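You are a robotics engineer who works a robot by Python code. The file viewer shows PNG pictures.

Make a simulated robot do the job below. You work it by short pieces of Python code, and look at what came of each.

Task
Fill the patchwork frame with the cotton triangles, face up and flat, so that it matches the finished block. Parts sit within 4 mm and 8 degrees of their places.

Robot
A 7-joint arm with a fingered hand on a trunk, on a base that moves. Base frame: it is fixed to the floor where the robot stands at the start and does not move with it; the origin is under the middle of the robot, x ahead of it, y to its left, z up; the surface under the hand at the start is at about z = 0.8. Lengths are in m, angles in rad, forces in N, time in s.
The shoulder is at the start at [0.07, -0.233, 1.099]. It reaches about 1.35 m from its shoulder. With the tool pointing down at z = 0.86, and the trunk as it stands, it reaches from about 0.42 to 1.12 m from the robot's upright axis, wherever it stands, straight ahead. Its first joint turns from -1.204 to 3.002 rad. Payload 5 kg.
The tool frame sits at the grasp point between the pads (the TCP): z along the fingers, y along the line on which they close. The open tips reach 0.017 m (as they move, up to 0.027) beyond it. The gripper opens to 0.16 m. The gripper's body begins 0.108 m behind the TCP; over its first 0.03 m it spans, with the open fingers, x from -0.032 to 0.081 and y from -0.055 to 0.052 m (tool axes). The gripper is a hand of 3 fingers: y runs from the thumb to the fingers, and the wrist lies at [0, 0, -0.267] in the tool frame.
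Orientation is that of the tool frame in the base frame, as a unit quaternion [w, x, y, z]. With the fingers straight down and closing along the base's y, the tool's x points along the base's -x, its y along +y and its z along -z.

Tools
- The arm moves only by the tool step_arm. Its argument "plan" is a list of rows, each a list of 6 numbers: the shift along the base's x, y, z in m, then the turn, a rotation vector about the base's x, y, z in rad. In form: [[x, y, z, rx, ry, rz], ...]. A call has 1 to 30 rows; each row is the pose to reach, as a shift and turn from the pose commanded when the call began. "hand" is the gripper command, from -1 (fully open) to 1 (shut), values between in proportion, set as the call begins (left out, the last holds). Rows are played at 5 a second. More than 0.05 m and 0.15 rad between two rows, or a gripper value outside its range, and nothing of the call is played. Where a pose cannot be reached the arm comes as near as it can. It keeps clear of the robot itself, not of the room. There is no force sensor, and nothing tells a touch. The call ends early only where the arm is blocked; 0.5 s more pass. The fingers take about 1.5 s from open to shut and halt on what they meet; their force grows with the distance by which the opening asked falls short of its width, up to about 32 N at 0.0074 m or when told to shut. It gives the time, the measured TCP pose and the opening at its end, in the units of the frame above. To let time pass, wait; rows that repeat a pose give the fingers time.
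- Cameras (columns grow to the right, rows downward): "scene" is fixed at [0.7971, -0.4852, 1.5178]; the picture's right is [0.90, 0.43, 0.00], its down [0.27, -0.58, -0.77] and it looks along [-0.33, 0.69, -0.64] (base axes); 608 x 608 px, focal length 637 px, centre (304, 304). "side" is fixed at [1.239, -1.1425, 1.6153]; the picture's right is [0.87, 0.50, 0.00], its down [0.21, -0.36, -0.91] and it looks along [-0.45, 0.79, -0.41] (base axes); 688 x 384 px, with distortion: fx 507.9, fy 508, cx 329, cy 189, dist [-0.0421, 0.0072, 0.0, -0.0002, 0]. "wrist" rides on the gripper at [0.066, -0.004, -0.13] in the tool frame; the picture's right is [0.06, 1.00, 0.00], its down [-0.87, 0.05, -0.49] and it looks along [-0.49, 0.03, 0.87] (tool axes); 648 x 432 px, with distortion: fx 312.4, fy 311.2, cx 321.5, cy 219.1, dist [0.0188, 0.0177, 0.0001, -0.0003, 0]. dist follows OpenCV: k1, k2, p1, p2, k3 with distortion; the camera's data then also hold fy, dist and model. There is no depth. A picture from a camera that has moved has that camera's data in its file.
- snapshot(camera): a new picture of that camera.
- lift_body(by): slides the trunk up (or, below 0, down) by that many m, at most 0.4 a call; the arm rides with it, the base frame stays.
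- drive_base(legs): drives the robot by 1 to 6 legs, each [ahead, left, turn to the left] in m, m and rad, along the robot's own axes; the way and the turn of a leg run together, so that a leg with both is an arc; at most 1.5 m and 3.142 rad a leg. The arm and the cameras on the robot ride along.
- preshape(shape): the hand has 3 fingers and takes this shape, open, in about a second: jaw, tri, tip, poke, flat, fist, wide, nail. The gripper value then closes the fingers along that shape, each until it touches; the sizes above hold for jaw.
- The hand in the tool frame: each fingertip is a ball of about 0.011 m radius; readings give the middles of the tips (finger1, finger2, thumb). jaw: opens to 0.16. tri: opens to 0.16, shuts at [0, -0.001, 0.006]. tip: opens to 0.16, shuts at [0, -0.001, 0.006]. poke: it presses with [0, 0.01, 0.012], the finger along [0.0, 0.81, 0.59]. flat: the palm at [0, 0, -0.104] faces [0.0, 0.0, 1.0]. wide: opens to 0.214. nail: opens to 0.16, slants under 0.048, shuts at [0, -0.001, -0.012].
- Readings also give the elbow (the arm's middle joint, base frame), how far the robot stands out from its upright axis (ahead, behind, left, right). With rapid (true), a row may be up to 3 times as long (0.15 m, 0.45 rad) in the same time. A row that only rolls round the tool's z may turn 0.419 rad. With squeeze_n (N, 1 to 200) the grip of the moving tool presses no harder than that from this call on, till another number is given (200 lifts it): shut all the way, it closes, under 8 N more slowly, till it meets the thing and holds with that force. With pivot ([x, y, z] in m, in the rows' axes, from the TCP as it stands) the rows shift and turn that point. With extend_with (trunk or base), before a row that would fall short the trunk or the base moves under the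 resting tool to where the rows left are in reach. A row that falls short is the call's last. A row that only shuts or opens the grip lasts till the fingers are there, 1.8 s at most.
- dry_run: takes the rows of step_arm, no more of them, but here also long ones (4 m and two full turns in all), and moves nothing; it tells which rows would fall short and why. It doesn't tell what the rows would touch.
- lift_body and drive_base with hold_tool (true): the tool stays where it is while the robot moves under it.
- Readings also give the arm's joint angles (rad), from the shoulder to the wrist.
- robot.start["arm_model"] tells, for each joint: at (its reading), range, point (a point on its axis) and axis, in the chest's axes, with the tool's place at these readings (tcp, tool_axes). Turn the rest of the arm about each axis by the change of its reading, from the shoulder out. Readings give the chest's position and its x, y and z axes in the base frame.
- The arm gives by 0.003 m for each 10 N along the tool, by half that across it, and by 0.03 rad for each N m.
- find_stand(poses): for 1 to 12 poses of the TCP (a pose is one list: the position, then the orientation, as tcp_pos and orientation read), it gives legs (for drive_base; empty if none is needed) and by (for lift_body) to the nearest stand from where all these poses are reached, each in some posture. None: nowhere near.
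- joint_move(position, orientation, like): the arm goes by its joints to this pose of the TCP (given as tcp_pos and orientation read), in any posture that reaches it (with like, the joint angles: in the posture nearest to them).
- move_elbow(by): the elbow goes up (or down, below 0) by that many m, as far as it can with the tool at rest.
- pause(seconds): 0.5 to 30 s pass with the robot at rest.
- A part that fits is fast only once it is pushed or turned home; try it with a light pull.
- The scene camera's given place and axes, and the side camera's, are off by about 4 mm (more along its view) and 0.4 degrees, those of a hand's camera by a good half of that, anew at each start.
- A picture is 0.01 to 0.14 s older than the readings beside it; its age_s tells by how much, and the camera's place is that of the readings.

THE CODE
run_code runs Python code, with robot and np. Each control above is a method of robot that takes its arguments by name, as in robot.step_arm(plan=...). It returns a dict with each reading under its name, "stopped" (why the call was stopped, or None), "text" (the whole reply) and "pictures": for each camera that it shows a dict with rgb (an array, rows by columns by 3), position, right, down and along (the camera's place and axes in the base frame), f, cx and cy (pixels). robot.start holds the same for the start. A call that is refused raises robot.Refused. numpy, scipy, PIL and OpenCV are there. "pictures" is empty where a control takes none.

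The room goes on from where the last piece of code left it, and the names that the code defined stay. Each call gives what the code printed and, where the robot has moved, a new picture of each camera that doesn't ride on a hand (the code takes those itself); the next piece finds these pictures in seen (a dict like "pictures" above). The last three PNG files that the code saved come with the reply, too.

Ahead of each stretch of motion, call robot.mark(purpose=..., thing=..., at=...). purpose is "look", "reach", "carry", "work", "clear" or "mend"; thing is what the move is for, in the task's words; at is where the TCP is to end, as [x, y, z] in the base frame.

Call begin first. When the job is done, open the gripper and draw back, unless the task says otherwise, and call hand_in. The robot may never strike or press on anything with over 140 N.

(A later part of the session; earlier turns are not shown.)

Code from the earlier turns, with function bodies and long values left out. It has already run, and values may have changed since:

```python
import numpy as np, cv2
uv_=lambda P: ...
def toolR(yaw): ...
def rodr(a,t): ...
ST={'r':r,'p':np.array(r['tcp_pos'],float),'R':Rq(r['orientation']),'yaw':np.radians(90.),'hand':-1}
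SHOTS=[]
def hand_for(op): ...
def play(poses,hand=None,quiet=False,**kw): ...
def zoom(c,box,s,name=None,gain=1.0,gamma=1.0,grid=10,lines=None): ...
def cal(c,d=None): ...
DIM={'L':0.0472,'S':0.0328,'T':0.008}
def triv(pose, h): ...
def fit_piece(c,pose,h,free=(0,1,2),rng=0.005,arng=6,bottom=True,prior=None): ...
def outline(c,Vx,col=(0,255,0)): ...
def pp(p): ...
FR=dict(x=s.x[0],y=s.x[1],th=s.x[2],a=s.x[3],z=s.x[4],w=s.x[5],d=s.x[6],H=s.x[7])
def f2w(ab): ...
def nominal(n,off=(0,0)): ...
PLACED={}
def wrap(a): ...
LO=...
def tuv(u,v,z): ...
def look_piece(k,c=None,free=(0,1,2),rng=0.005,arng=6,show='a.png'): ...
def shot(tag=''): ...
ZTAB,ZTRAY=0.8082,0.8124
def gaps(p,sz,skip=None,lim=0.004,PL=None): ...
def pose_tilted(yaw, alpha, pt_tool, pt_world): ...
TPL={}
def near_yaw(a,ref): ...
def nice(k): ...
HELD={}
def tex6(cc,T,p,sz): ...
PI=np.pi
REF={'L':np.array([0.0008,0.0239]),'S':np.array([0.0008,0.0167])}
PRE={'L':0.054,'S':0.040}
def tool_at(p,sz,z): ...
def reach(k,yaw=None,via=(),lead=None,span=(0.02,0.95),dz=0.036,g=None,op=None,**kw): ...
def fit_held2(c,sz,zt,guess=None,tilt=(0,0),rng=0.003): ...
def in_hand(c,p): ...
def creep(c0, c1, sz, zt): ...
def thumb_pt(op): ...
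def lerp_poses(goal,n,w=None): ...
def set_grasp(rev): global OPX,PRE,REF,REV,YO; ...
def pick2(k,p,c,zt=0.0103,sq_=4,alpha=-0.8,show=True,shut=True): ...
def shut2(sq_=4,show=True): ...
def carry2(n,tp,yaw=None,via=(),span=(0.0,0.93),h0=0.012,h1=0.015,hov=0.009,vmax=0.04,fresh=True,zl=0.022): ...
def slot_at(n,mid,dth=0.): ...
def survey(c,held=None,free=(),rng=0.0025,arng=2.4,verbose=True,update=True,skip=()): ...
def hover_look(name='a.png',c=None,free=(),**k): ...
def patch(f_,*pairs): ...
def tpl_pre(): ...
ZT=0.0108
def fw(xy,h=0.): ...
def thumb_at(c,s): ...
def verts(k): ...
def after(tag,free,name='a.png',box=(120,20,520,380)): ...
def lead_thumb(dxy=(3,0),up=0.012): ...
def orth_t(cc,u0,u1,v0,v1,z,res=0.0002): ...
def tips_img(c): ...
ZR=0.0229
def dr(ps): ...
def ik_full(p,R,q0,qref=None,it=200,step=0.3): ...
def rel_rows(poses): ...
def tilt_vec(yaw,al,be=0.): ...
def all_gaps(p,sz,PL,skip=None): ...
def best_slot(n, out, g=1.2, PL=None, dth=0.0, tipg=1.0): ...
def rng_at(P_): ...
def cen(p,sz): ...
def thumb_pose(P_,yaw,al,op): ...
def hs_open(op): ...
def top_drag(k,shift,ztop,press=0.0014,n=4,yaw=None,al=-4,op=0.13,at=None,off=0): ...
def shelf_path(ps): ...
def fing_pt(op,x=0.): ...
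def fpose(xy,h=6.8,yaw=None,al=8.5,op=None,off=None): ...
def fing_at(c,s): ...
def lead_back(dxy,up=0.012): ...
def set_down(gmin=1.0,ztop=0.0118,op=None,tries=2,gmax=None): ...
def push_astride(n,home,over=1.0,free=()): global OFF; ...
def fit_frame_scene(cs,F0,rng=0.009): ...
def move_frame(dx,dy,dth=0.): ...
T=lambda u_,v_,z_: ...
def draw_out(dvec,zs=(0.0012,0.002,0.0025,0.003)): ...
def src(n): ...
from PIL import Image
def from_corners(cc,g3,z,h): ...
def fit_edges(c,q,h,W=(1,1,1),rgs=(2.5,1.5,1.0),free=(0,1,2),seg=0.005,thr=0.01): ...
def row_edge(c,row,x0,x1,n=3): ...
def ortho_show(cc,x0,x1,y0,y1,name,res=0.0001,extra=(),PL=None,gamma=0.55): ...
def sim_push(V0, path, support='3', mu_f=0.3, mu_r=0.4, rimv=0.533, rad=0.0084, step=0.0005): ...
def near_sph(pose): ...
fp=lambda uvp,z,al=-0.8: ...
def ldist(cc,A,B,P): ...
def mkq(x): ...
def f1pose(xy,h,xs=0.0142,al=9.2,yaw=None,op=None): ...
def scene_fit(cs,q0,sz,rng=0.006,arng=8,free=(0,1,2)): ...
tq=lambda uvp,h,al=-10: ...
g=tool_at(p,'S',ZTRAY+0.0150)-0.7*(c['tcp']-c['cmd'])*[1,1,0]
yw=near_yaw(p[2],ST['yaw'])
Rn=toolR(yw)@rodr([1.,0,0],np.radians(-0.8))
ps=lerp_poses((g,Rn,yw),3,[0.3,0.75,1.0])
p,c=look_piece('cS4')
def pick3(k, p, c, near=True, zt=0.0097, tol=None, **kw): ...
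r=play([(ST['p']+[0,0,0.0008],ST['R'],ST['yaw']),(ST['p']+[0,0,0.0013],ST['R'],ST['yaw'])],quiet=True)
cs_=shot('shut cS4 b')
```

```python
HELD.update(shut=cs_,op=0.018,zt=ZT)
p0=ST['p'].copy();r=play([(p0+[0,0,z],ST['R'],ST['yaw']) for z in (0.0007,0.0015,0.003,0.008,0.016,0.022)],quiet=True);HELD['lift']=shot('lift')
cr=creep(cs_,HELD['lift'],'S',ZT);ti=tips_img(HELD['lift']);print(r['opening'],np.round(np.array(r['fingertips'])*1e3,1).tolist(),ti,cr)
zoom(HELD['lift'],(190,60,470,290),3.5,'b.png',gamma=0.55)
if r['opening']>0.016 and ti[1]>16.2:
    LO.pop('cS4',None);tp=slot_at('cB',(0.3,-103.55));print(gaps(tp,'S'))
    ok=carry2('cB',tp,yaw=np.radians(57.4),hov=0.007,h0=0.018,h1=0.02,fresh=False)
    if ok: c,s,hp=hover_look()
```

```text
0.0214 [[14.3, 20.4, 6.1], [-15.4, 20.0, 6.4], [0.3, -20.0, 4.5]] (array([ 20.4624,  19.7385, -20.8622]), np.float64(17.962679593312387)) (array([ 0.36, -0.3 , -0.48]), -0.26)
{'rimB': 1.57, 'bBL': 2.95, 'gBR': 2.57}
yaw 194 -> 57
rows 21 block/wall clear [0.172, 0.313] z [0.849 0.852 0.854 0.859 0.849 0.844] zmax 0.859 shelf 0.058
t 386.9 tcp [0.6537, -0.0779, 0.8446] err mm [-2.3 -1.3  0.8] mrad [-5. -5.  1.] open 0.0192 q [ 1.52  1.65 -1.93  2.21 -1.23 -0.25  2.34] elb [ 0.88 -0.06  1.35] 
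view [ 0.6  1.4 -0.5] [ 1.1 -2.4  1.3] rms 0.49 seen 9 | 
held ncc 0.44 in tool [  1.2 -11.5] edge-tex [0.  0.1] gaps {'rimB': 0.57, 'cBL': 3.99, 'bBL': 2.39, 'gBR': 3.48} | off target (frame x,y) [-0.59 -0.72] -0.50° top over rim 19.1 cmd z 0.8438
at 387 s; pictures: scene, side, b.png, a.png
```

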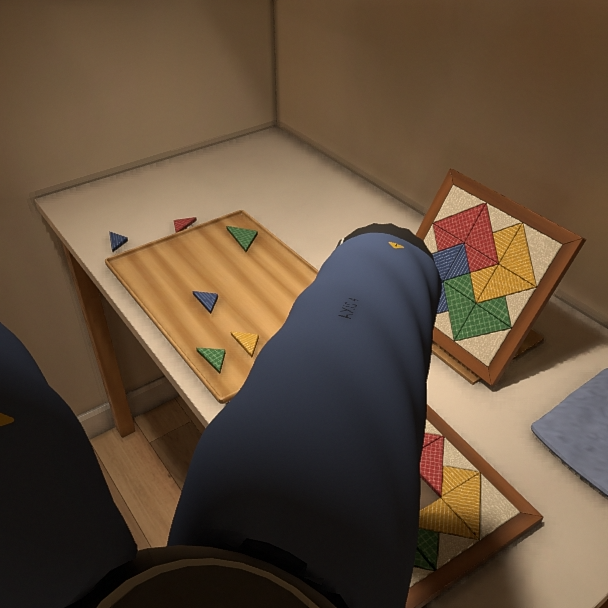

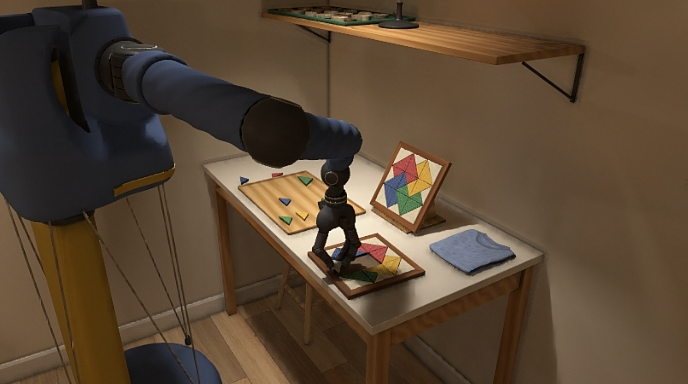

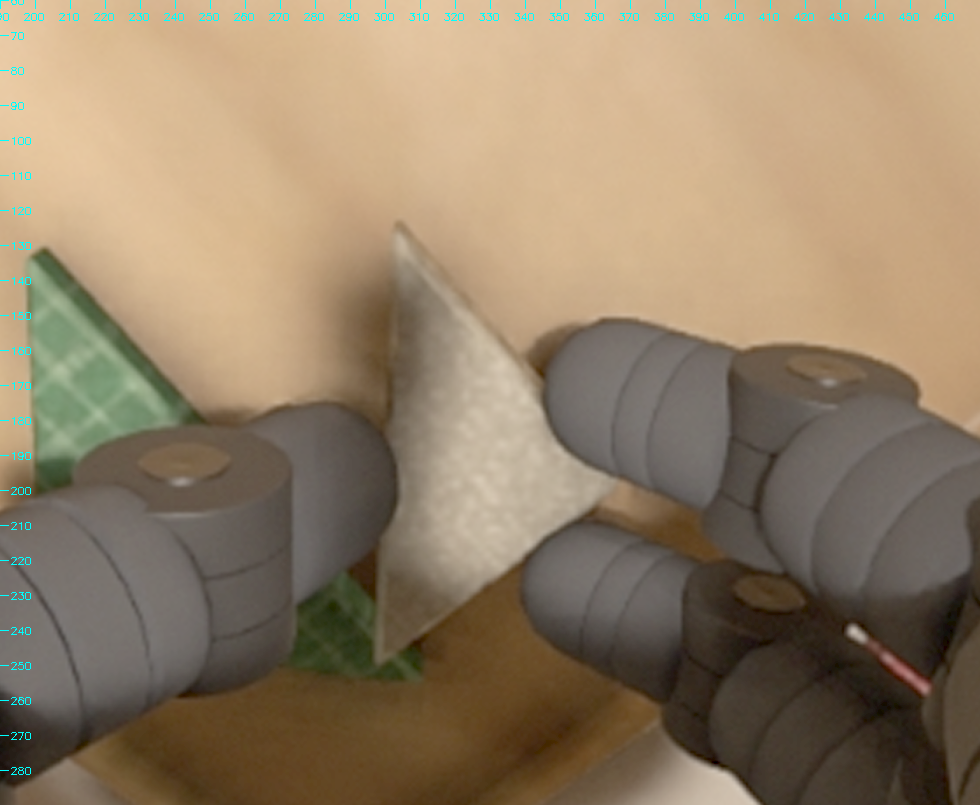

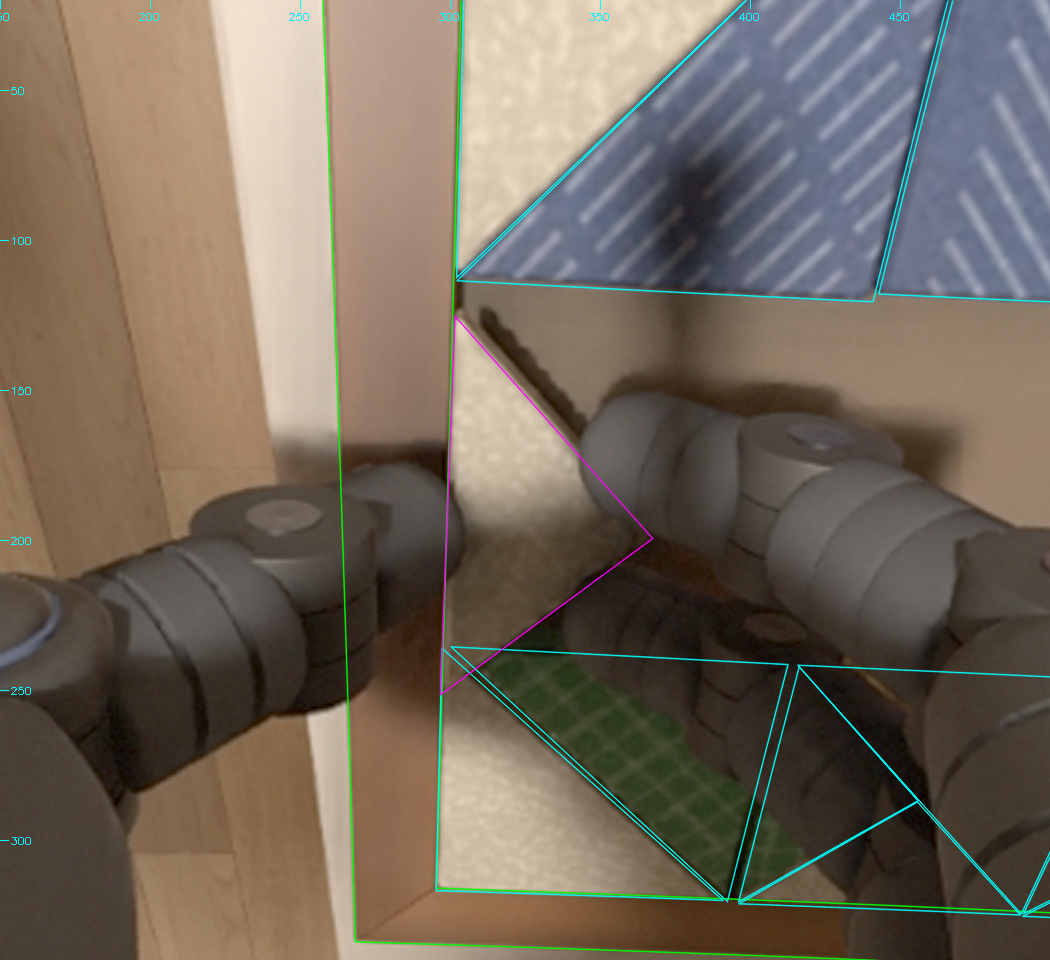

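```python
HELD['tp']=slot_at('cB',(0.2,-103.5))
c,s=set_down(gmin=1.1,ztop=0.0120,op=0.030)
if 'cB' in PLACED:
    q6,n6,zs=tex6(s['cs'][0],TPL['cB'],PLACED['cB'],'S');print(n6,zs)
```

```text
opening 0.0192 t 387.8
view [-0.2  1.3 -0.8] [-0.3 -0.3  2.1] rms 0.46 seen 8 | 
held ncc 0.46 in tool [  1.3 -11.5] edge-tex [0.  0.1] gaps {'rimB': 1.45, 'bBL': 2.51, 'gBR': 3.0} | off target (frame x,y) [-0.3  -0.02] -0.28° top over rim 11.5 cmd z 0.8368
view [-0.2  1.3 -0.7] [-0.4 -0.5  2.1] rms 0.39 seen 9 | *cB moved(-0.5,-0.1,0.5°) v0.97 n0.46
   cB off nominal [-0.6  1. ] 0.2° {'rimB': 1.38, 'cBL': 3.9, 'bBL': 2.12, 'gBR': 3.37}
opening 0.0304 t 388.8 landed - aimed (tool x,y) [ 0.52 -0.1 ] 0.51° ncc 0.46 | 6dof ncc 0.46 corner heights [-0.1 -0.2  0.1]
  same camera: [ 0.51 -0.2 ] [[-0.7, -69.6], [-34.5, -103.8], [33.5, -103.5]] off [-0.9  0.1 -0.4]
0.457415 [-0.1 -0.2  0.1]
at 389 s; pictures: scene, side, a.png
```

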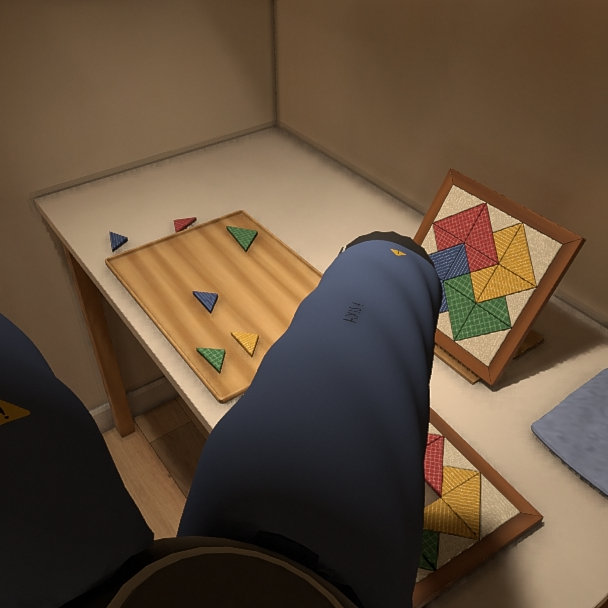

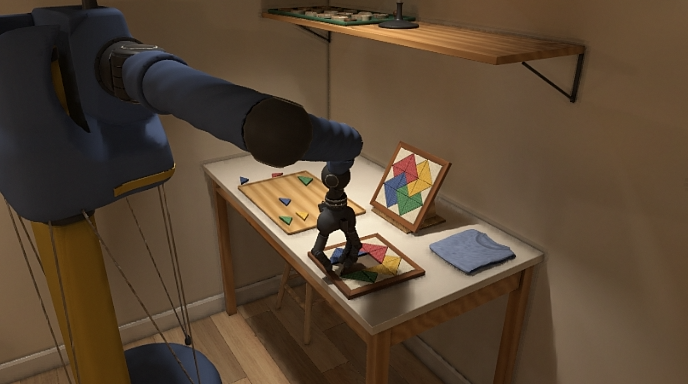

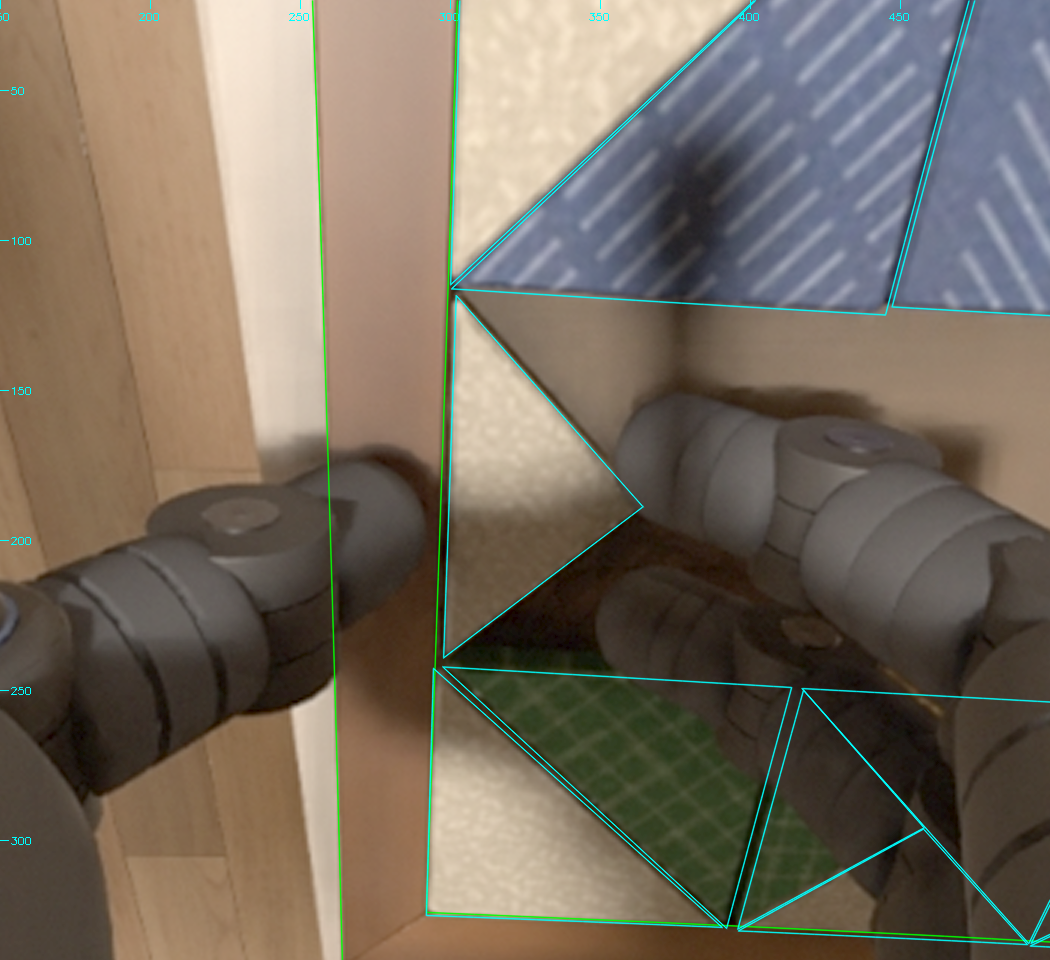

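```python
c,s=push_astride('cB',(0.0,-71.1),over=0.6)
```

```text
view [ 0.5  2.9 -1.1] [1.4 0.  2.4] rms 0.45 seen 6 | *cB moved(0.7,-1.2,-0.5°) v0.81 n0.37
   cB off nominal [ 0.1 -0.2] -0.3° {'rimB': 0.16, 'bBL': 2.9, 'gBR': 3.38}
thumb [   1.3 -127.6   17. ] fingers [  0.8 -75.3   7.2] off [-0.1 -0.1  0.1] [[15.0, 26.7, 5.7], [-15.8, 26.4, 5.3], [-0.5, -27.7, 5.5]] t 390.2
   cB [[0.2, -70.8], [-33.9, -104.6], [34.1, -105.0]]
at 390 s; pictures: scene, side, a.png
```

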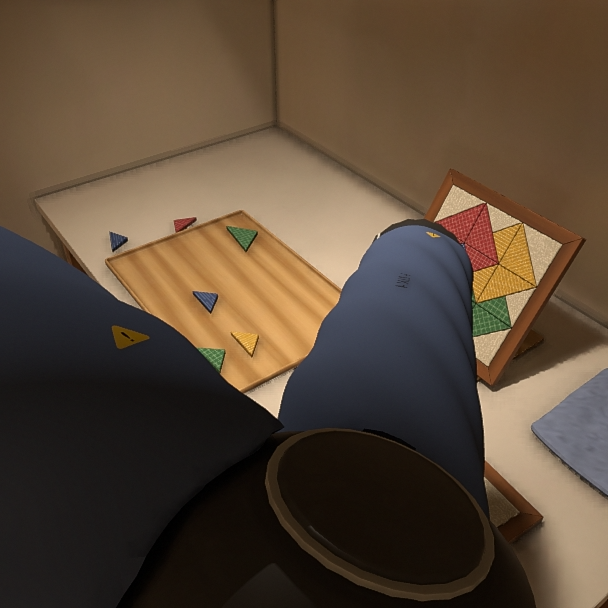

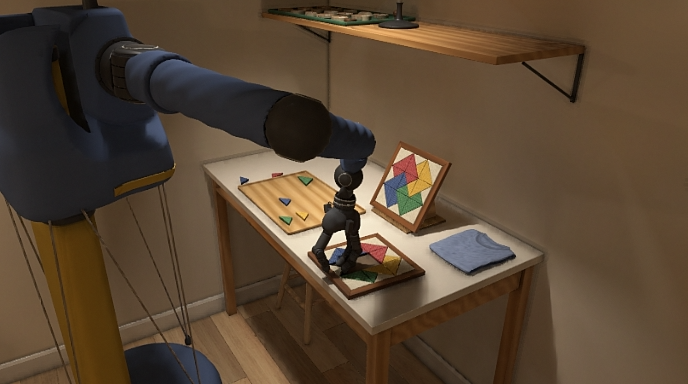

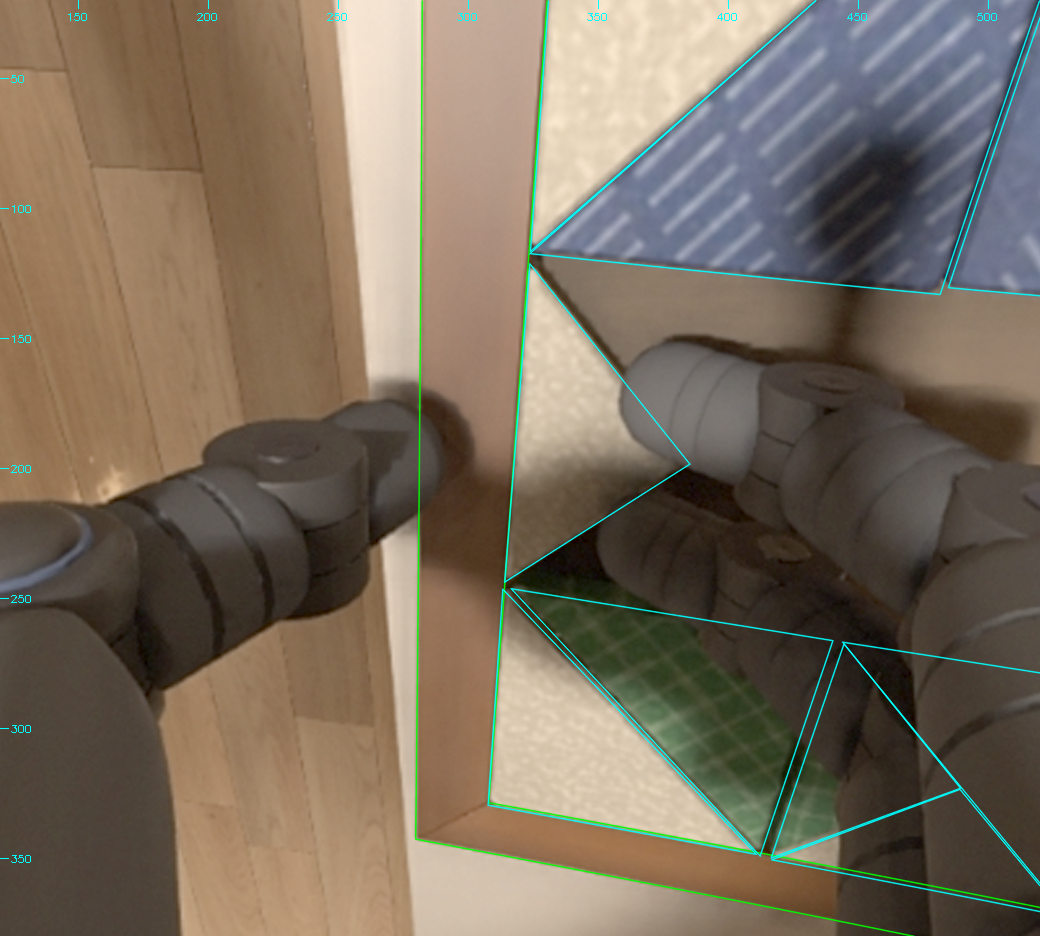

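```python
set_grasp(True)
ok=reach('bS1',lead=lead_back((0,3)),h0=0.025,yaw=LO['bS1'][2]+PI)
if ok:
    p,c=look_piece('bS1',show='b.png')
    if np.linalg.norm(p[:2]-LO['bS1'][:2])<0.005: r=pick3('bS1',p,c,zt=0.0099)
```

```text
yaw 58 -> 240
rows 28 block/wall clear [0.209, 0.434] z [0.834 0.843 0.849 0.861 0.853 0.848] zmax 0.861 shelf 0.096
t 396.1 tcp [0.2738, 0.2325, 0.8485] err mm [-1.  -0.5  0.1] mrad [-3.  3. -5.] open 0.0376 q [ 1.59  0.61 -1.98  2.13 -1.22 -0.19  0.12] elb [0.53 0.37 1.36] 
shelf 0.081
bS1 [0.2672 0.2183 60.0 deg z 0.8124 tilt 0.0 0.0] -> [0.2668 0.2202 59.7 deg z 0.8124 tilt 0.0 0.0] [5, 7, 5] 0.19 [0.08, 0.07, 0.03]
near: to go [ 1.5  0.1 -3.2] z bias -0.5 off [-3.2  0.3 -1.5]
down: in tool [ 0.9 16.6 11.8] give 1.84 op 0.0337 [[15.0, 27.2, 6.3], [-15.2, 26.4, 6.0], [-0.1, -28.6, 5.2]] cmd z over top 11.0
by edges [ 2.5 15.4 11.6  8.5] {'n': [6, 2, 5], 'mean': [-0.07, -0.6, -0.24]}
NOT SHUT
at 398 s; pictures: scene, side, b.png, a.png
```

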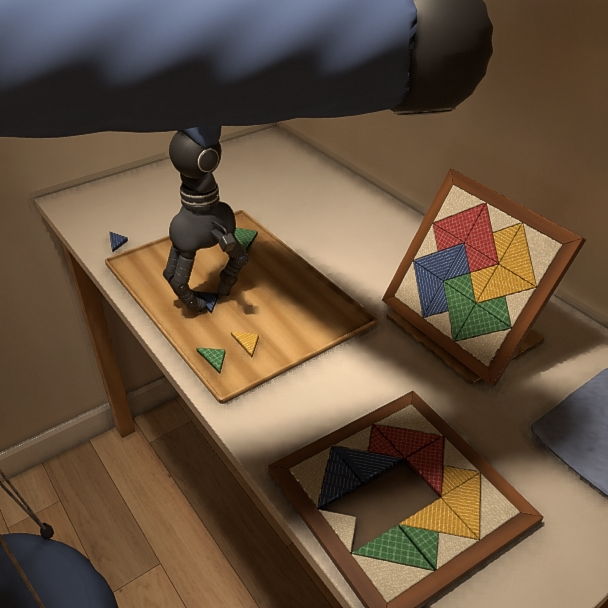

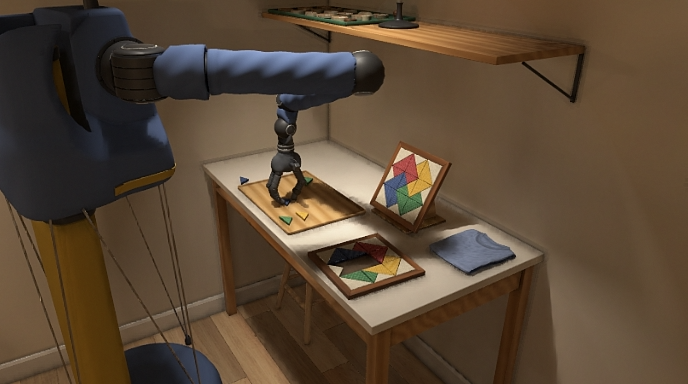

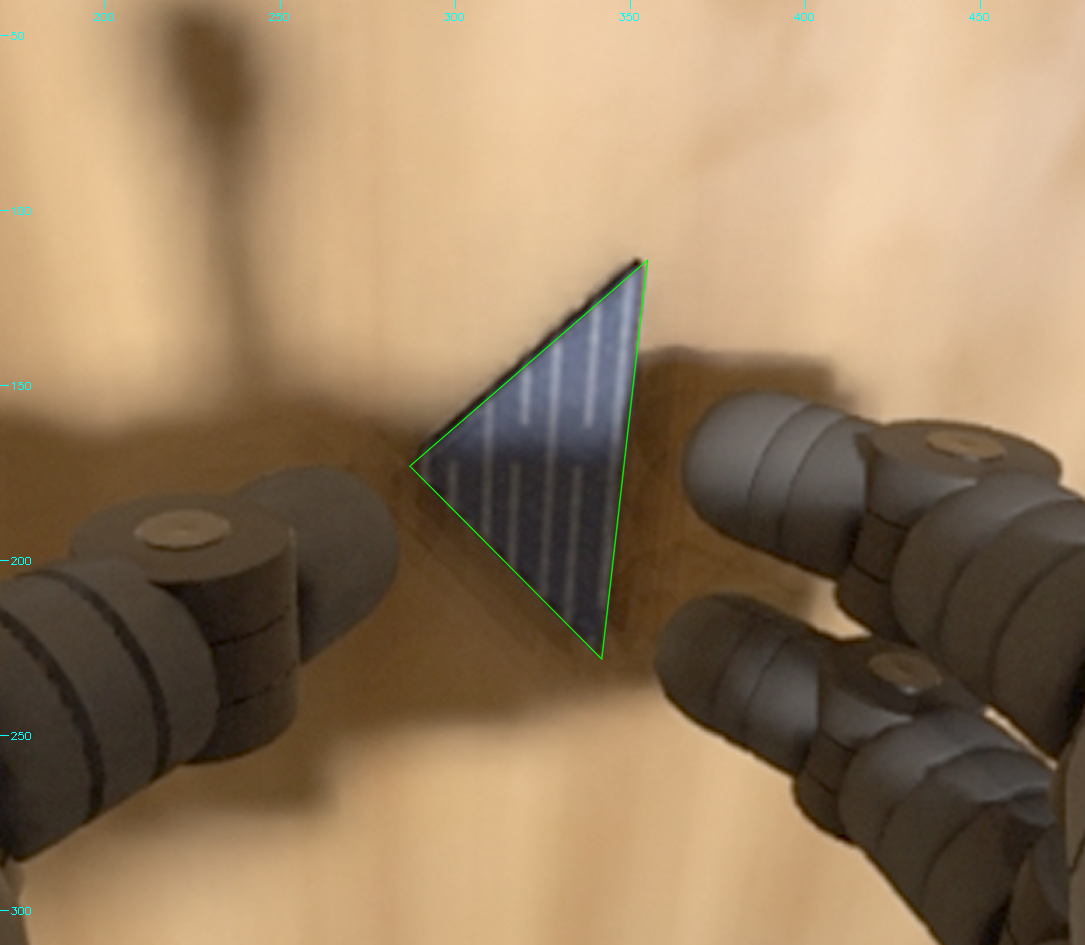

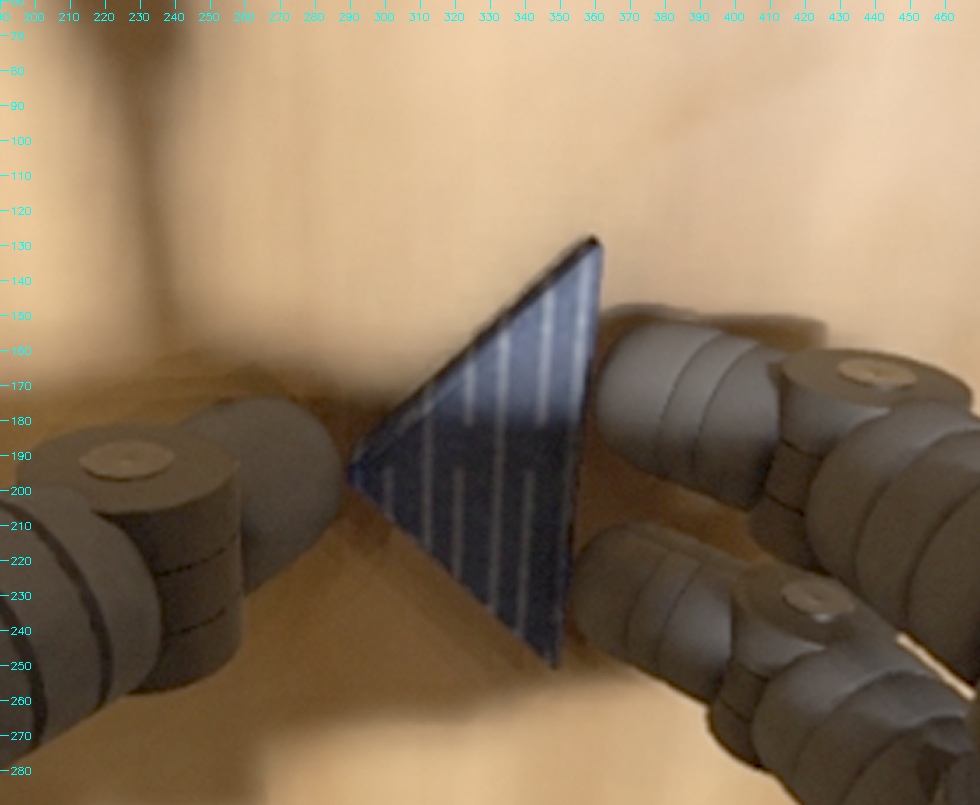

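```python
r=shut2();ti=tips_img(HELD['shut']);print(ti)
if r['opening']>0.0272:
    HELD['zt']=ZT;tp=best_slot('bB',(-1,-1),1.35)
    ok=carry2('bB',tp,yaw=np.radians(147.4),hov=0.007,h0=0.02,h1=0.02)
    if ok: c,s,hp=hover_look(name='b.png')
```

```text
shut 0.0273 (want 0.0287) [[14.7, 24.4, 6.3], [-15.0, 24.2, 7.0], [0.0, -25.8, 5.2]] in tool [ 0.7 15.8 12.1] t 398.9
(array([ 24.2713,  24.623 , -26.6196]), np.float64(28.06670487256048))
bB target off nominal [0.36 1.  ] {'rimB': 3.26, 'cBL': 3.77, 'bBL': 1.35, 'bL': 3.61, 'cB': 1.35}
lift opening 0.0262 creep (array([-0.19, -0.29,  0.86]), 0.0)
yaw 240 -> 147
rows 16 block/wall clear [0.199, 0.433] z [0.85  0.854 0.856 0.859 0.849 0.844] zmax 0.860 shelf 0.087
t 404.0 tcp [0.6531, -0.0462, 0.844] err mm [0.  0.1 0.2] mrad [-2. -2. -3.] open 0.0261 q [ 1.55  1.58 -1.96  2.16 -1.22 -0.22  0.79] elb [ 0.87 -0.03  1.36] 
view [-2.   0.7  0.4] [0.7 0.4 1.1] rms 2.39 seen 12 | cTL moved(-0.2,-0.6,-0.0°) v0.97 n0.88; cBL moved(0.0,-0.5,-0.0°) v0.49 n0.73; bL moved(-12.3,-13.1,0.8°) v0.31 n0.92; cT moved(-0.1,-0.2,1.4°) v1.00 n0.47; cB moved(0.3,-0.3,-0.0°) v1.00 n0.63
held ncc 0.88 in tool [ 0.7 15.2] edge-tex [0.5 0.2] gaps {'bBL': 1.06, 'cB': 2.7} | off target (frame x,y) [-0.28  0.97] -0.03° top over rim 18.9 cmd z 0.8438
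at 404 s; pictures: scene, side, a.png, b.png
```

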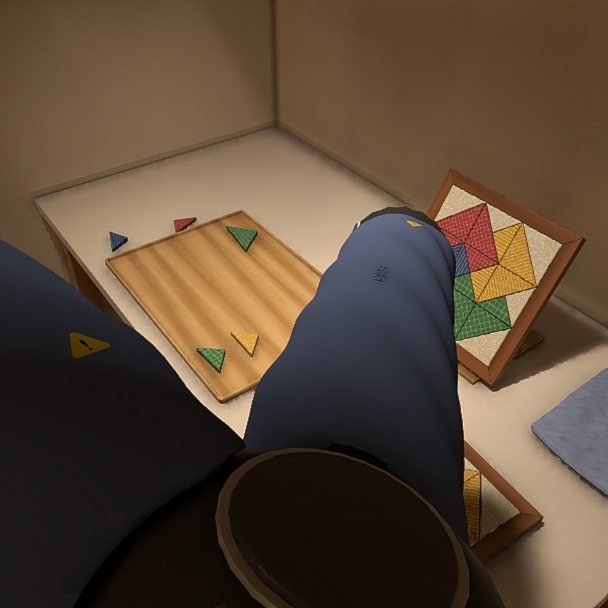

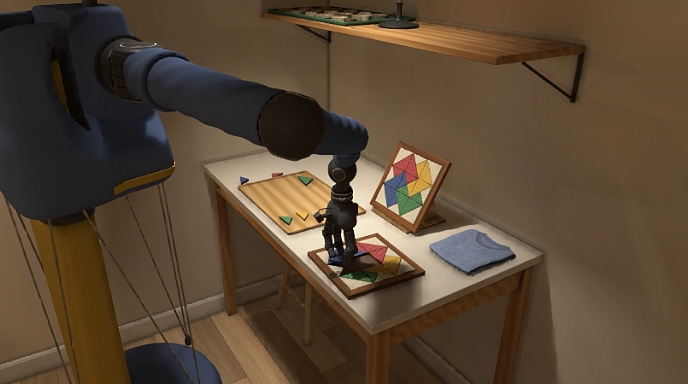

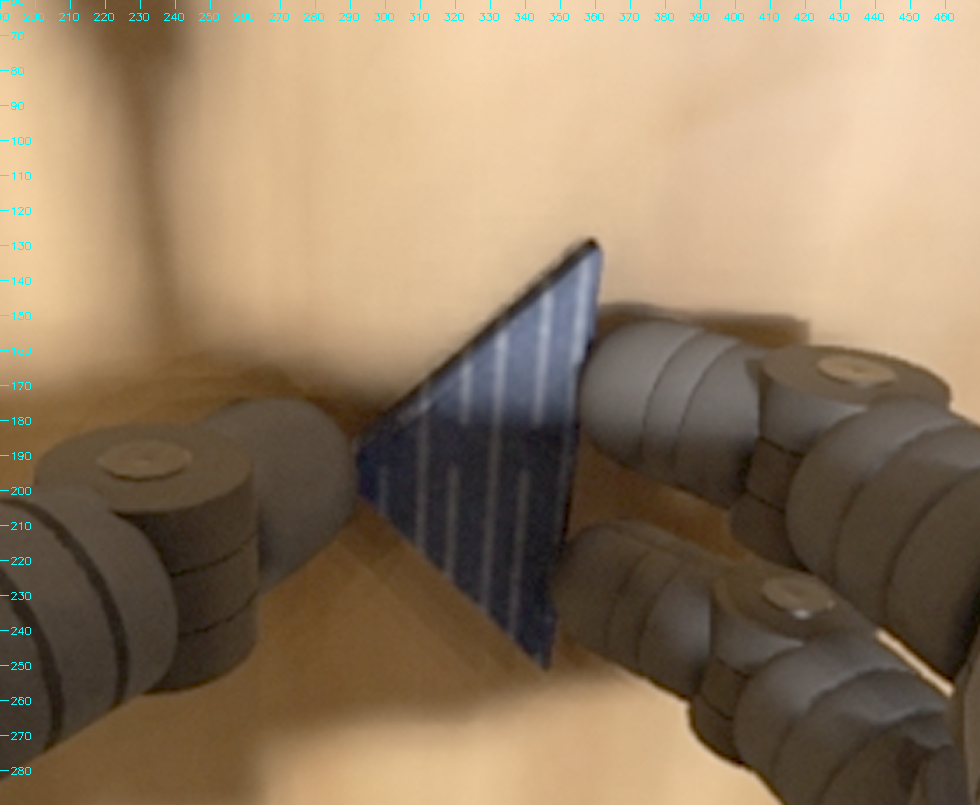

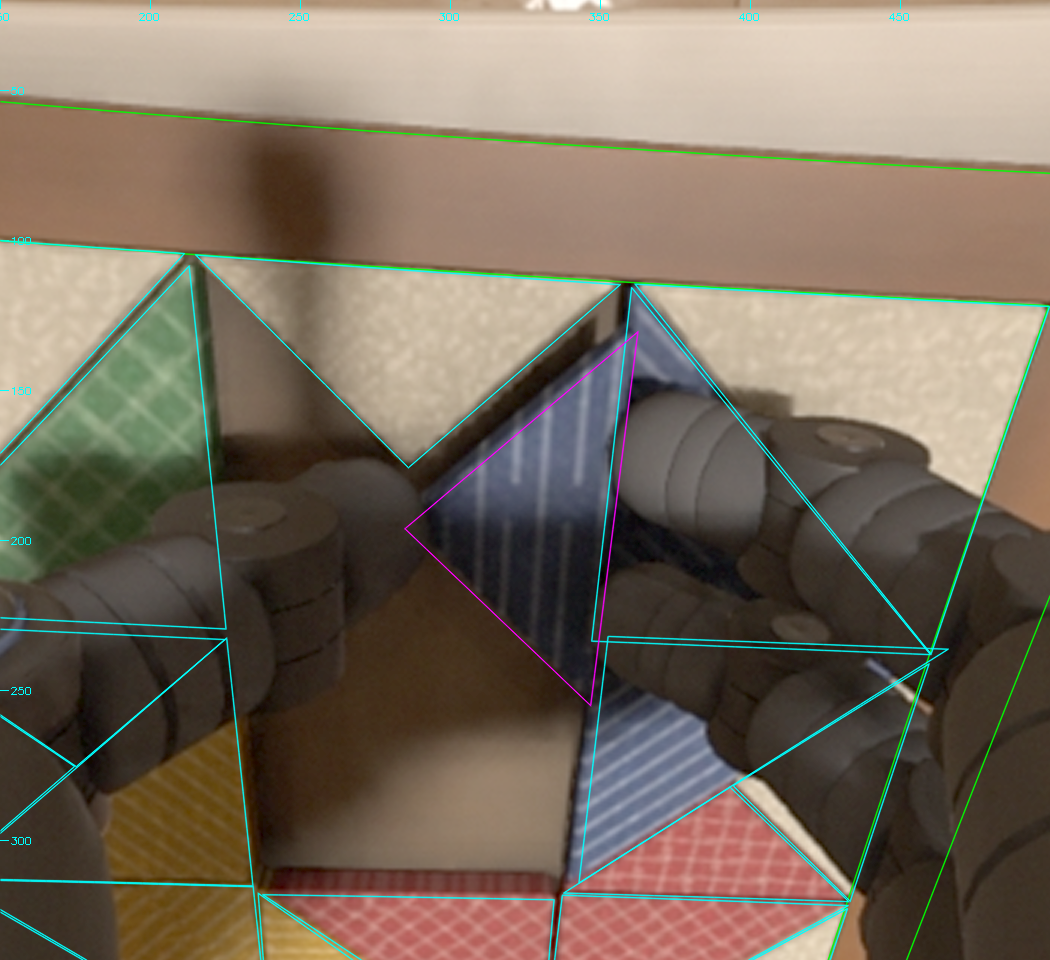

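```python
def set_verts(k,vv):
    Vn=np.array([f2w(np.array(a)*1e-3) for a in vv]);m=(Vn[1]+Vn[2])/2;d=Vn[0]-m;PLACED[k]=np.r_[m[:2],PLACED[k][2]+wrap(np.arctan2(d[1],d[0])-PLACED[k][2]),FR['z'],0,0]
print(verts('bL'));set_verts('bL',[[-37.6,-35.7],[-37.7,32.7],[-106.1,-35.8]]);print(verts('bL'))
patch(survey,("            if n>0.3: Q[k]=q","            if n>0.3 and np.linalg.norm(q[:2]-p[:2])<(0.007 if k in free else 0.004): Q[k]=q"))
c,s,hp=hover_look(c=c,name=None)
HELD['tp']=best_slot('bB',(-1,-1),1.35)
if s['rms']<1.0: c,s=set_down(gmin=0.95,ztop=0.0122,op=0.038,gmax=1.0)
```

```text
[[-39.2, -37.4], [-39.9, 31.0], [-107.6, -38.1]]
[[-37.6, -35.7], [-37.8, 32.7], [-106.0, -35.8]]
view [-2.   0.7  0.4] [0.8 0.5 1.1] rms 0.54 seen 11 | cT moved(-0.1,-0.2,0.9°) v1.00 n0.47
held ncc 0.88 in tool [ 0.7 15.2] edge-tex [0.5 0.2] gaps {'bBL': 1.07, 'bL': 3.24, 'cB': 2.73} | off target (frame x,y) [-0.27  0.95] -0.02° top over rim 18.9 cmd z 0.8438
bB target off nominal [0.36 0.57] {'rimB': 2.83, 'cBL': 3.65, 'bBL': 1.35, 'bL': 3.95, 'cB': 1.35}
opening 0.0261 t 405.5
view [ 0.1  1.2 -1.7] [ 1.  -0.9  1.6] rms 0.52 seen 11 | cT moved(-0.1,-0.2,0.7°) v1.00 n0.48
held ncc 0.90 in tool [ 0.5 15.2] edge-tex [ 1.6 -1. ] gaps {'rimB': 3.13, 'cBL': 3.93, 'bBL': 1.32, 'bL': 3.83, 'cB': 1.92} | off target (frame x,y) [-0.01  0.3 ] -0.04° top over rim 11.9 cmd z 0.8371
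view [ 0.3  1.2 -1.7] [ 0.9 -0.4  1.7] rms 0.56 seen 13 | bL moved(-0.4,-1.0,0.6°) v0.48 n0.85; cTR moved(0.2,-0.4,1.1°) v0.28 n0.41; *bB moved(-0.1,0.5,-0.9°) v1.00 n0.87
   bB off nominal [0.2 1.4] -0.9° {'rimB': 3.79, 'cBL': 3.79, 'bBL': 0.73, 'bL': 3.97, 'cB': 2.15}
opening 0.0363 t 406.7 landed - aimed (tool x,y) [-0.5   0.11] -0.87° ncc 0.87 | 6dof ncc 0.89 corner heights [ 4.  -7.2  7.7]
  same camera: [-0.46  0.29] [[-0.3, -69.0], [-33.8, -34.5], [-34.9, -102.4]] off [-0.4  1.3 -0.5]
at 407 s; pictures: scene, side, a.png
```

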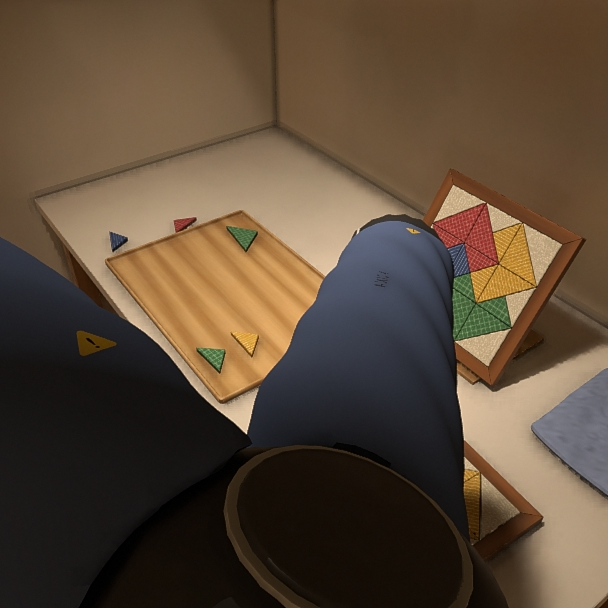

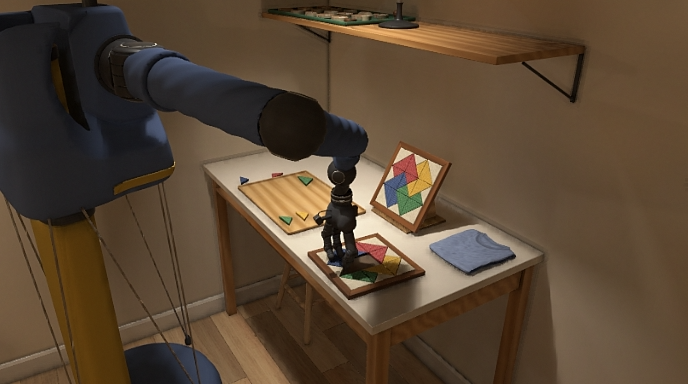

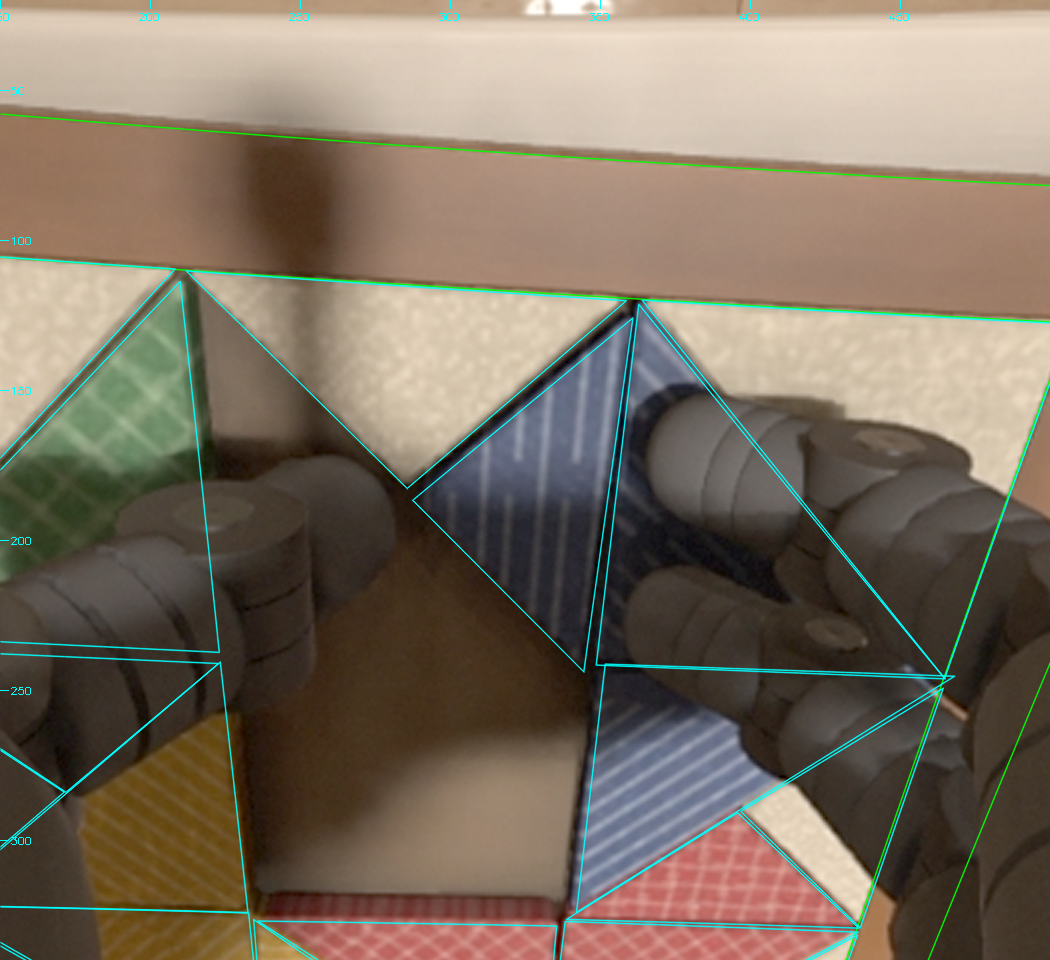

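```python
zoom(c,(270,100,380,260),6,'a.png',gamma=0.5)
sd=robot.snapshot(camera='side')['pictures']['side'];zoom(sd,(305,235,385,300),12,'b.png',gamma=0.55)
set_verts('bL',[[-37.6,-35.7],[-37.7,32.7],[-106.1,-35.8]])
```

```text
at 407 s; pictures: a.png, b.png
```

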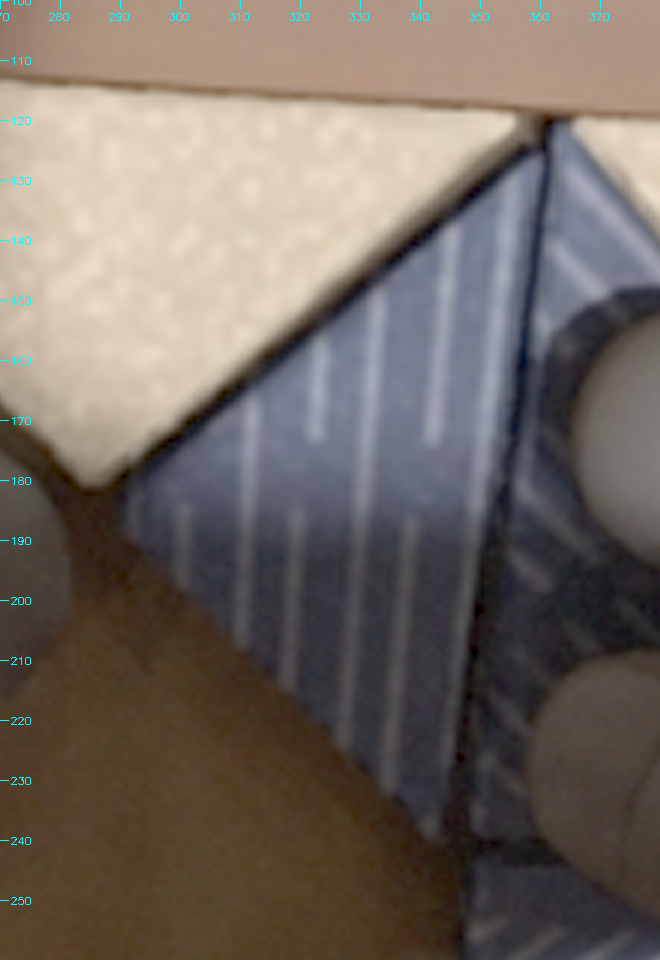

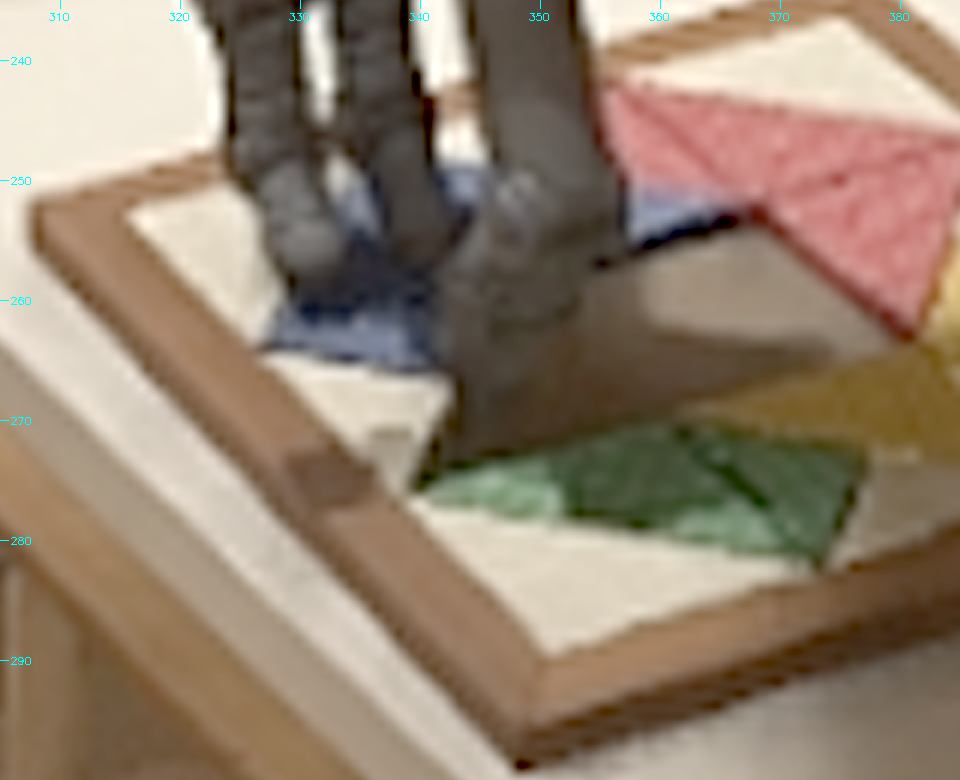

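```python
cx=[x for x in SHOTS if x['tag']=='pre cS4'][-1];cx=[x for x in SHOTS if x['tag']=='turned cS4'][-1]
q0=np.r_[tuv(0.0005,0.475,0)[:2],np.radians(81.6-28),ZTRAY,0,0];q,inf=fit_piece(cx,q0,DIM['L'],rng=0.004,arng=4);print(pp(q),inf['n'],inf['rms']);LO['gL1']=q
V0=np.array([uv_(x)[:2] for x in triv(q,DIM['L'])[0]]);print(np.round(V0,4))
lf=V0[np.argmin(V0[:,0])];e=(lf-V0[0])/0.0684;no=np.array([e[1],-e[0]]);P0=V0[0]+e*0.021+no*0.0118;print(no,P0)
yw=q[2]+PI;op=PRE['L'];g=pose_tilted(yw,0.,thumb_pt(op),tuv(P0[0],P0[1],ZTRAY+0.031))[0]
ok=reach('gL1',yaw=yw,g=g,op=op,lead=lead_back((0,0)),h0=0.018,h1=0.008)
if ok:
    p,c=look_piece('gL1',show=None)
    zoom(c,(130,20,520,380),2.7,'a.png',gamma=0.6,grid=50,lines=[outline(c,triv(p,DIM['L'])[0])])
    Image.fromarray(orth_t(cal(c),-0.09,0.09,0.42,0.555,ZTRAY,0.00018)).save('b.png')
    print(np.round([uv_(x)[:2] for x in triv(p,DIM['L'])[0]],4))
```

```text
[0.2177 0.4193 53.5 deg z 0.8124 tilt 0.0 0.0] [6, 3, 0] 0.06
[[ 0.0025  0.5203]
 [-0.0525  0.4795]
 [ 0.0433  0.4653]]
[-0.5958  0.804 ] [-0.0214  0.5172]
yaw 147 -> 234
rows 20 block/wall clear [0.15, 0.289] z [0.84  0.849 0.853 0.858 0.851 0.848] zmax 0.859 shelf 0.053
t 411.2 tcp [0.1996, 0.4378, 0.8489] err mm [-1.6  0.5  0.5] mrad [ 1.  4. -5.] open 0.0516 q [ 1.58  0.31 -1.94  1.63 -1.21 -0.02  0.07] elb [0.36 0.4  1.37] 
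shelf 0.044
gL1 [0.2177 0.4193 53.5 deg z 0.8124 tilt 0.0 0.0] -> [0.2219 0.4187 53.3 deg z 0.8124 tilt 0.0 0.0] [8, 11, 8] 0.14 [-0.02, -0.04, -0.03]
[[ 0.0067  0.5217]
 [-0.0485  0.4812]
 [ 0.0472  0.4666]]
at 411 s; pictures: scene, side, a.png, b.png
```

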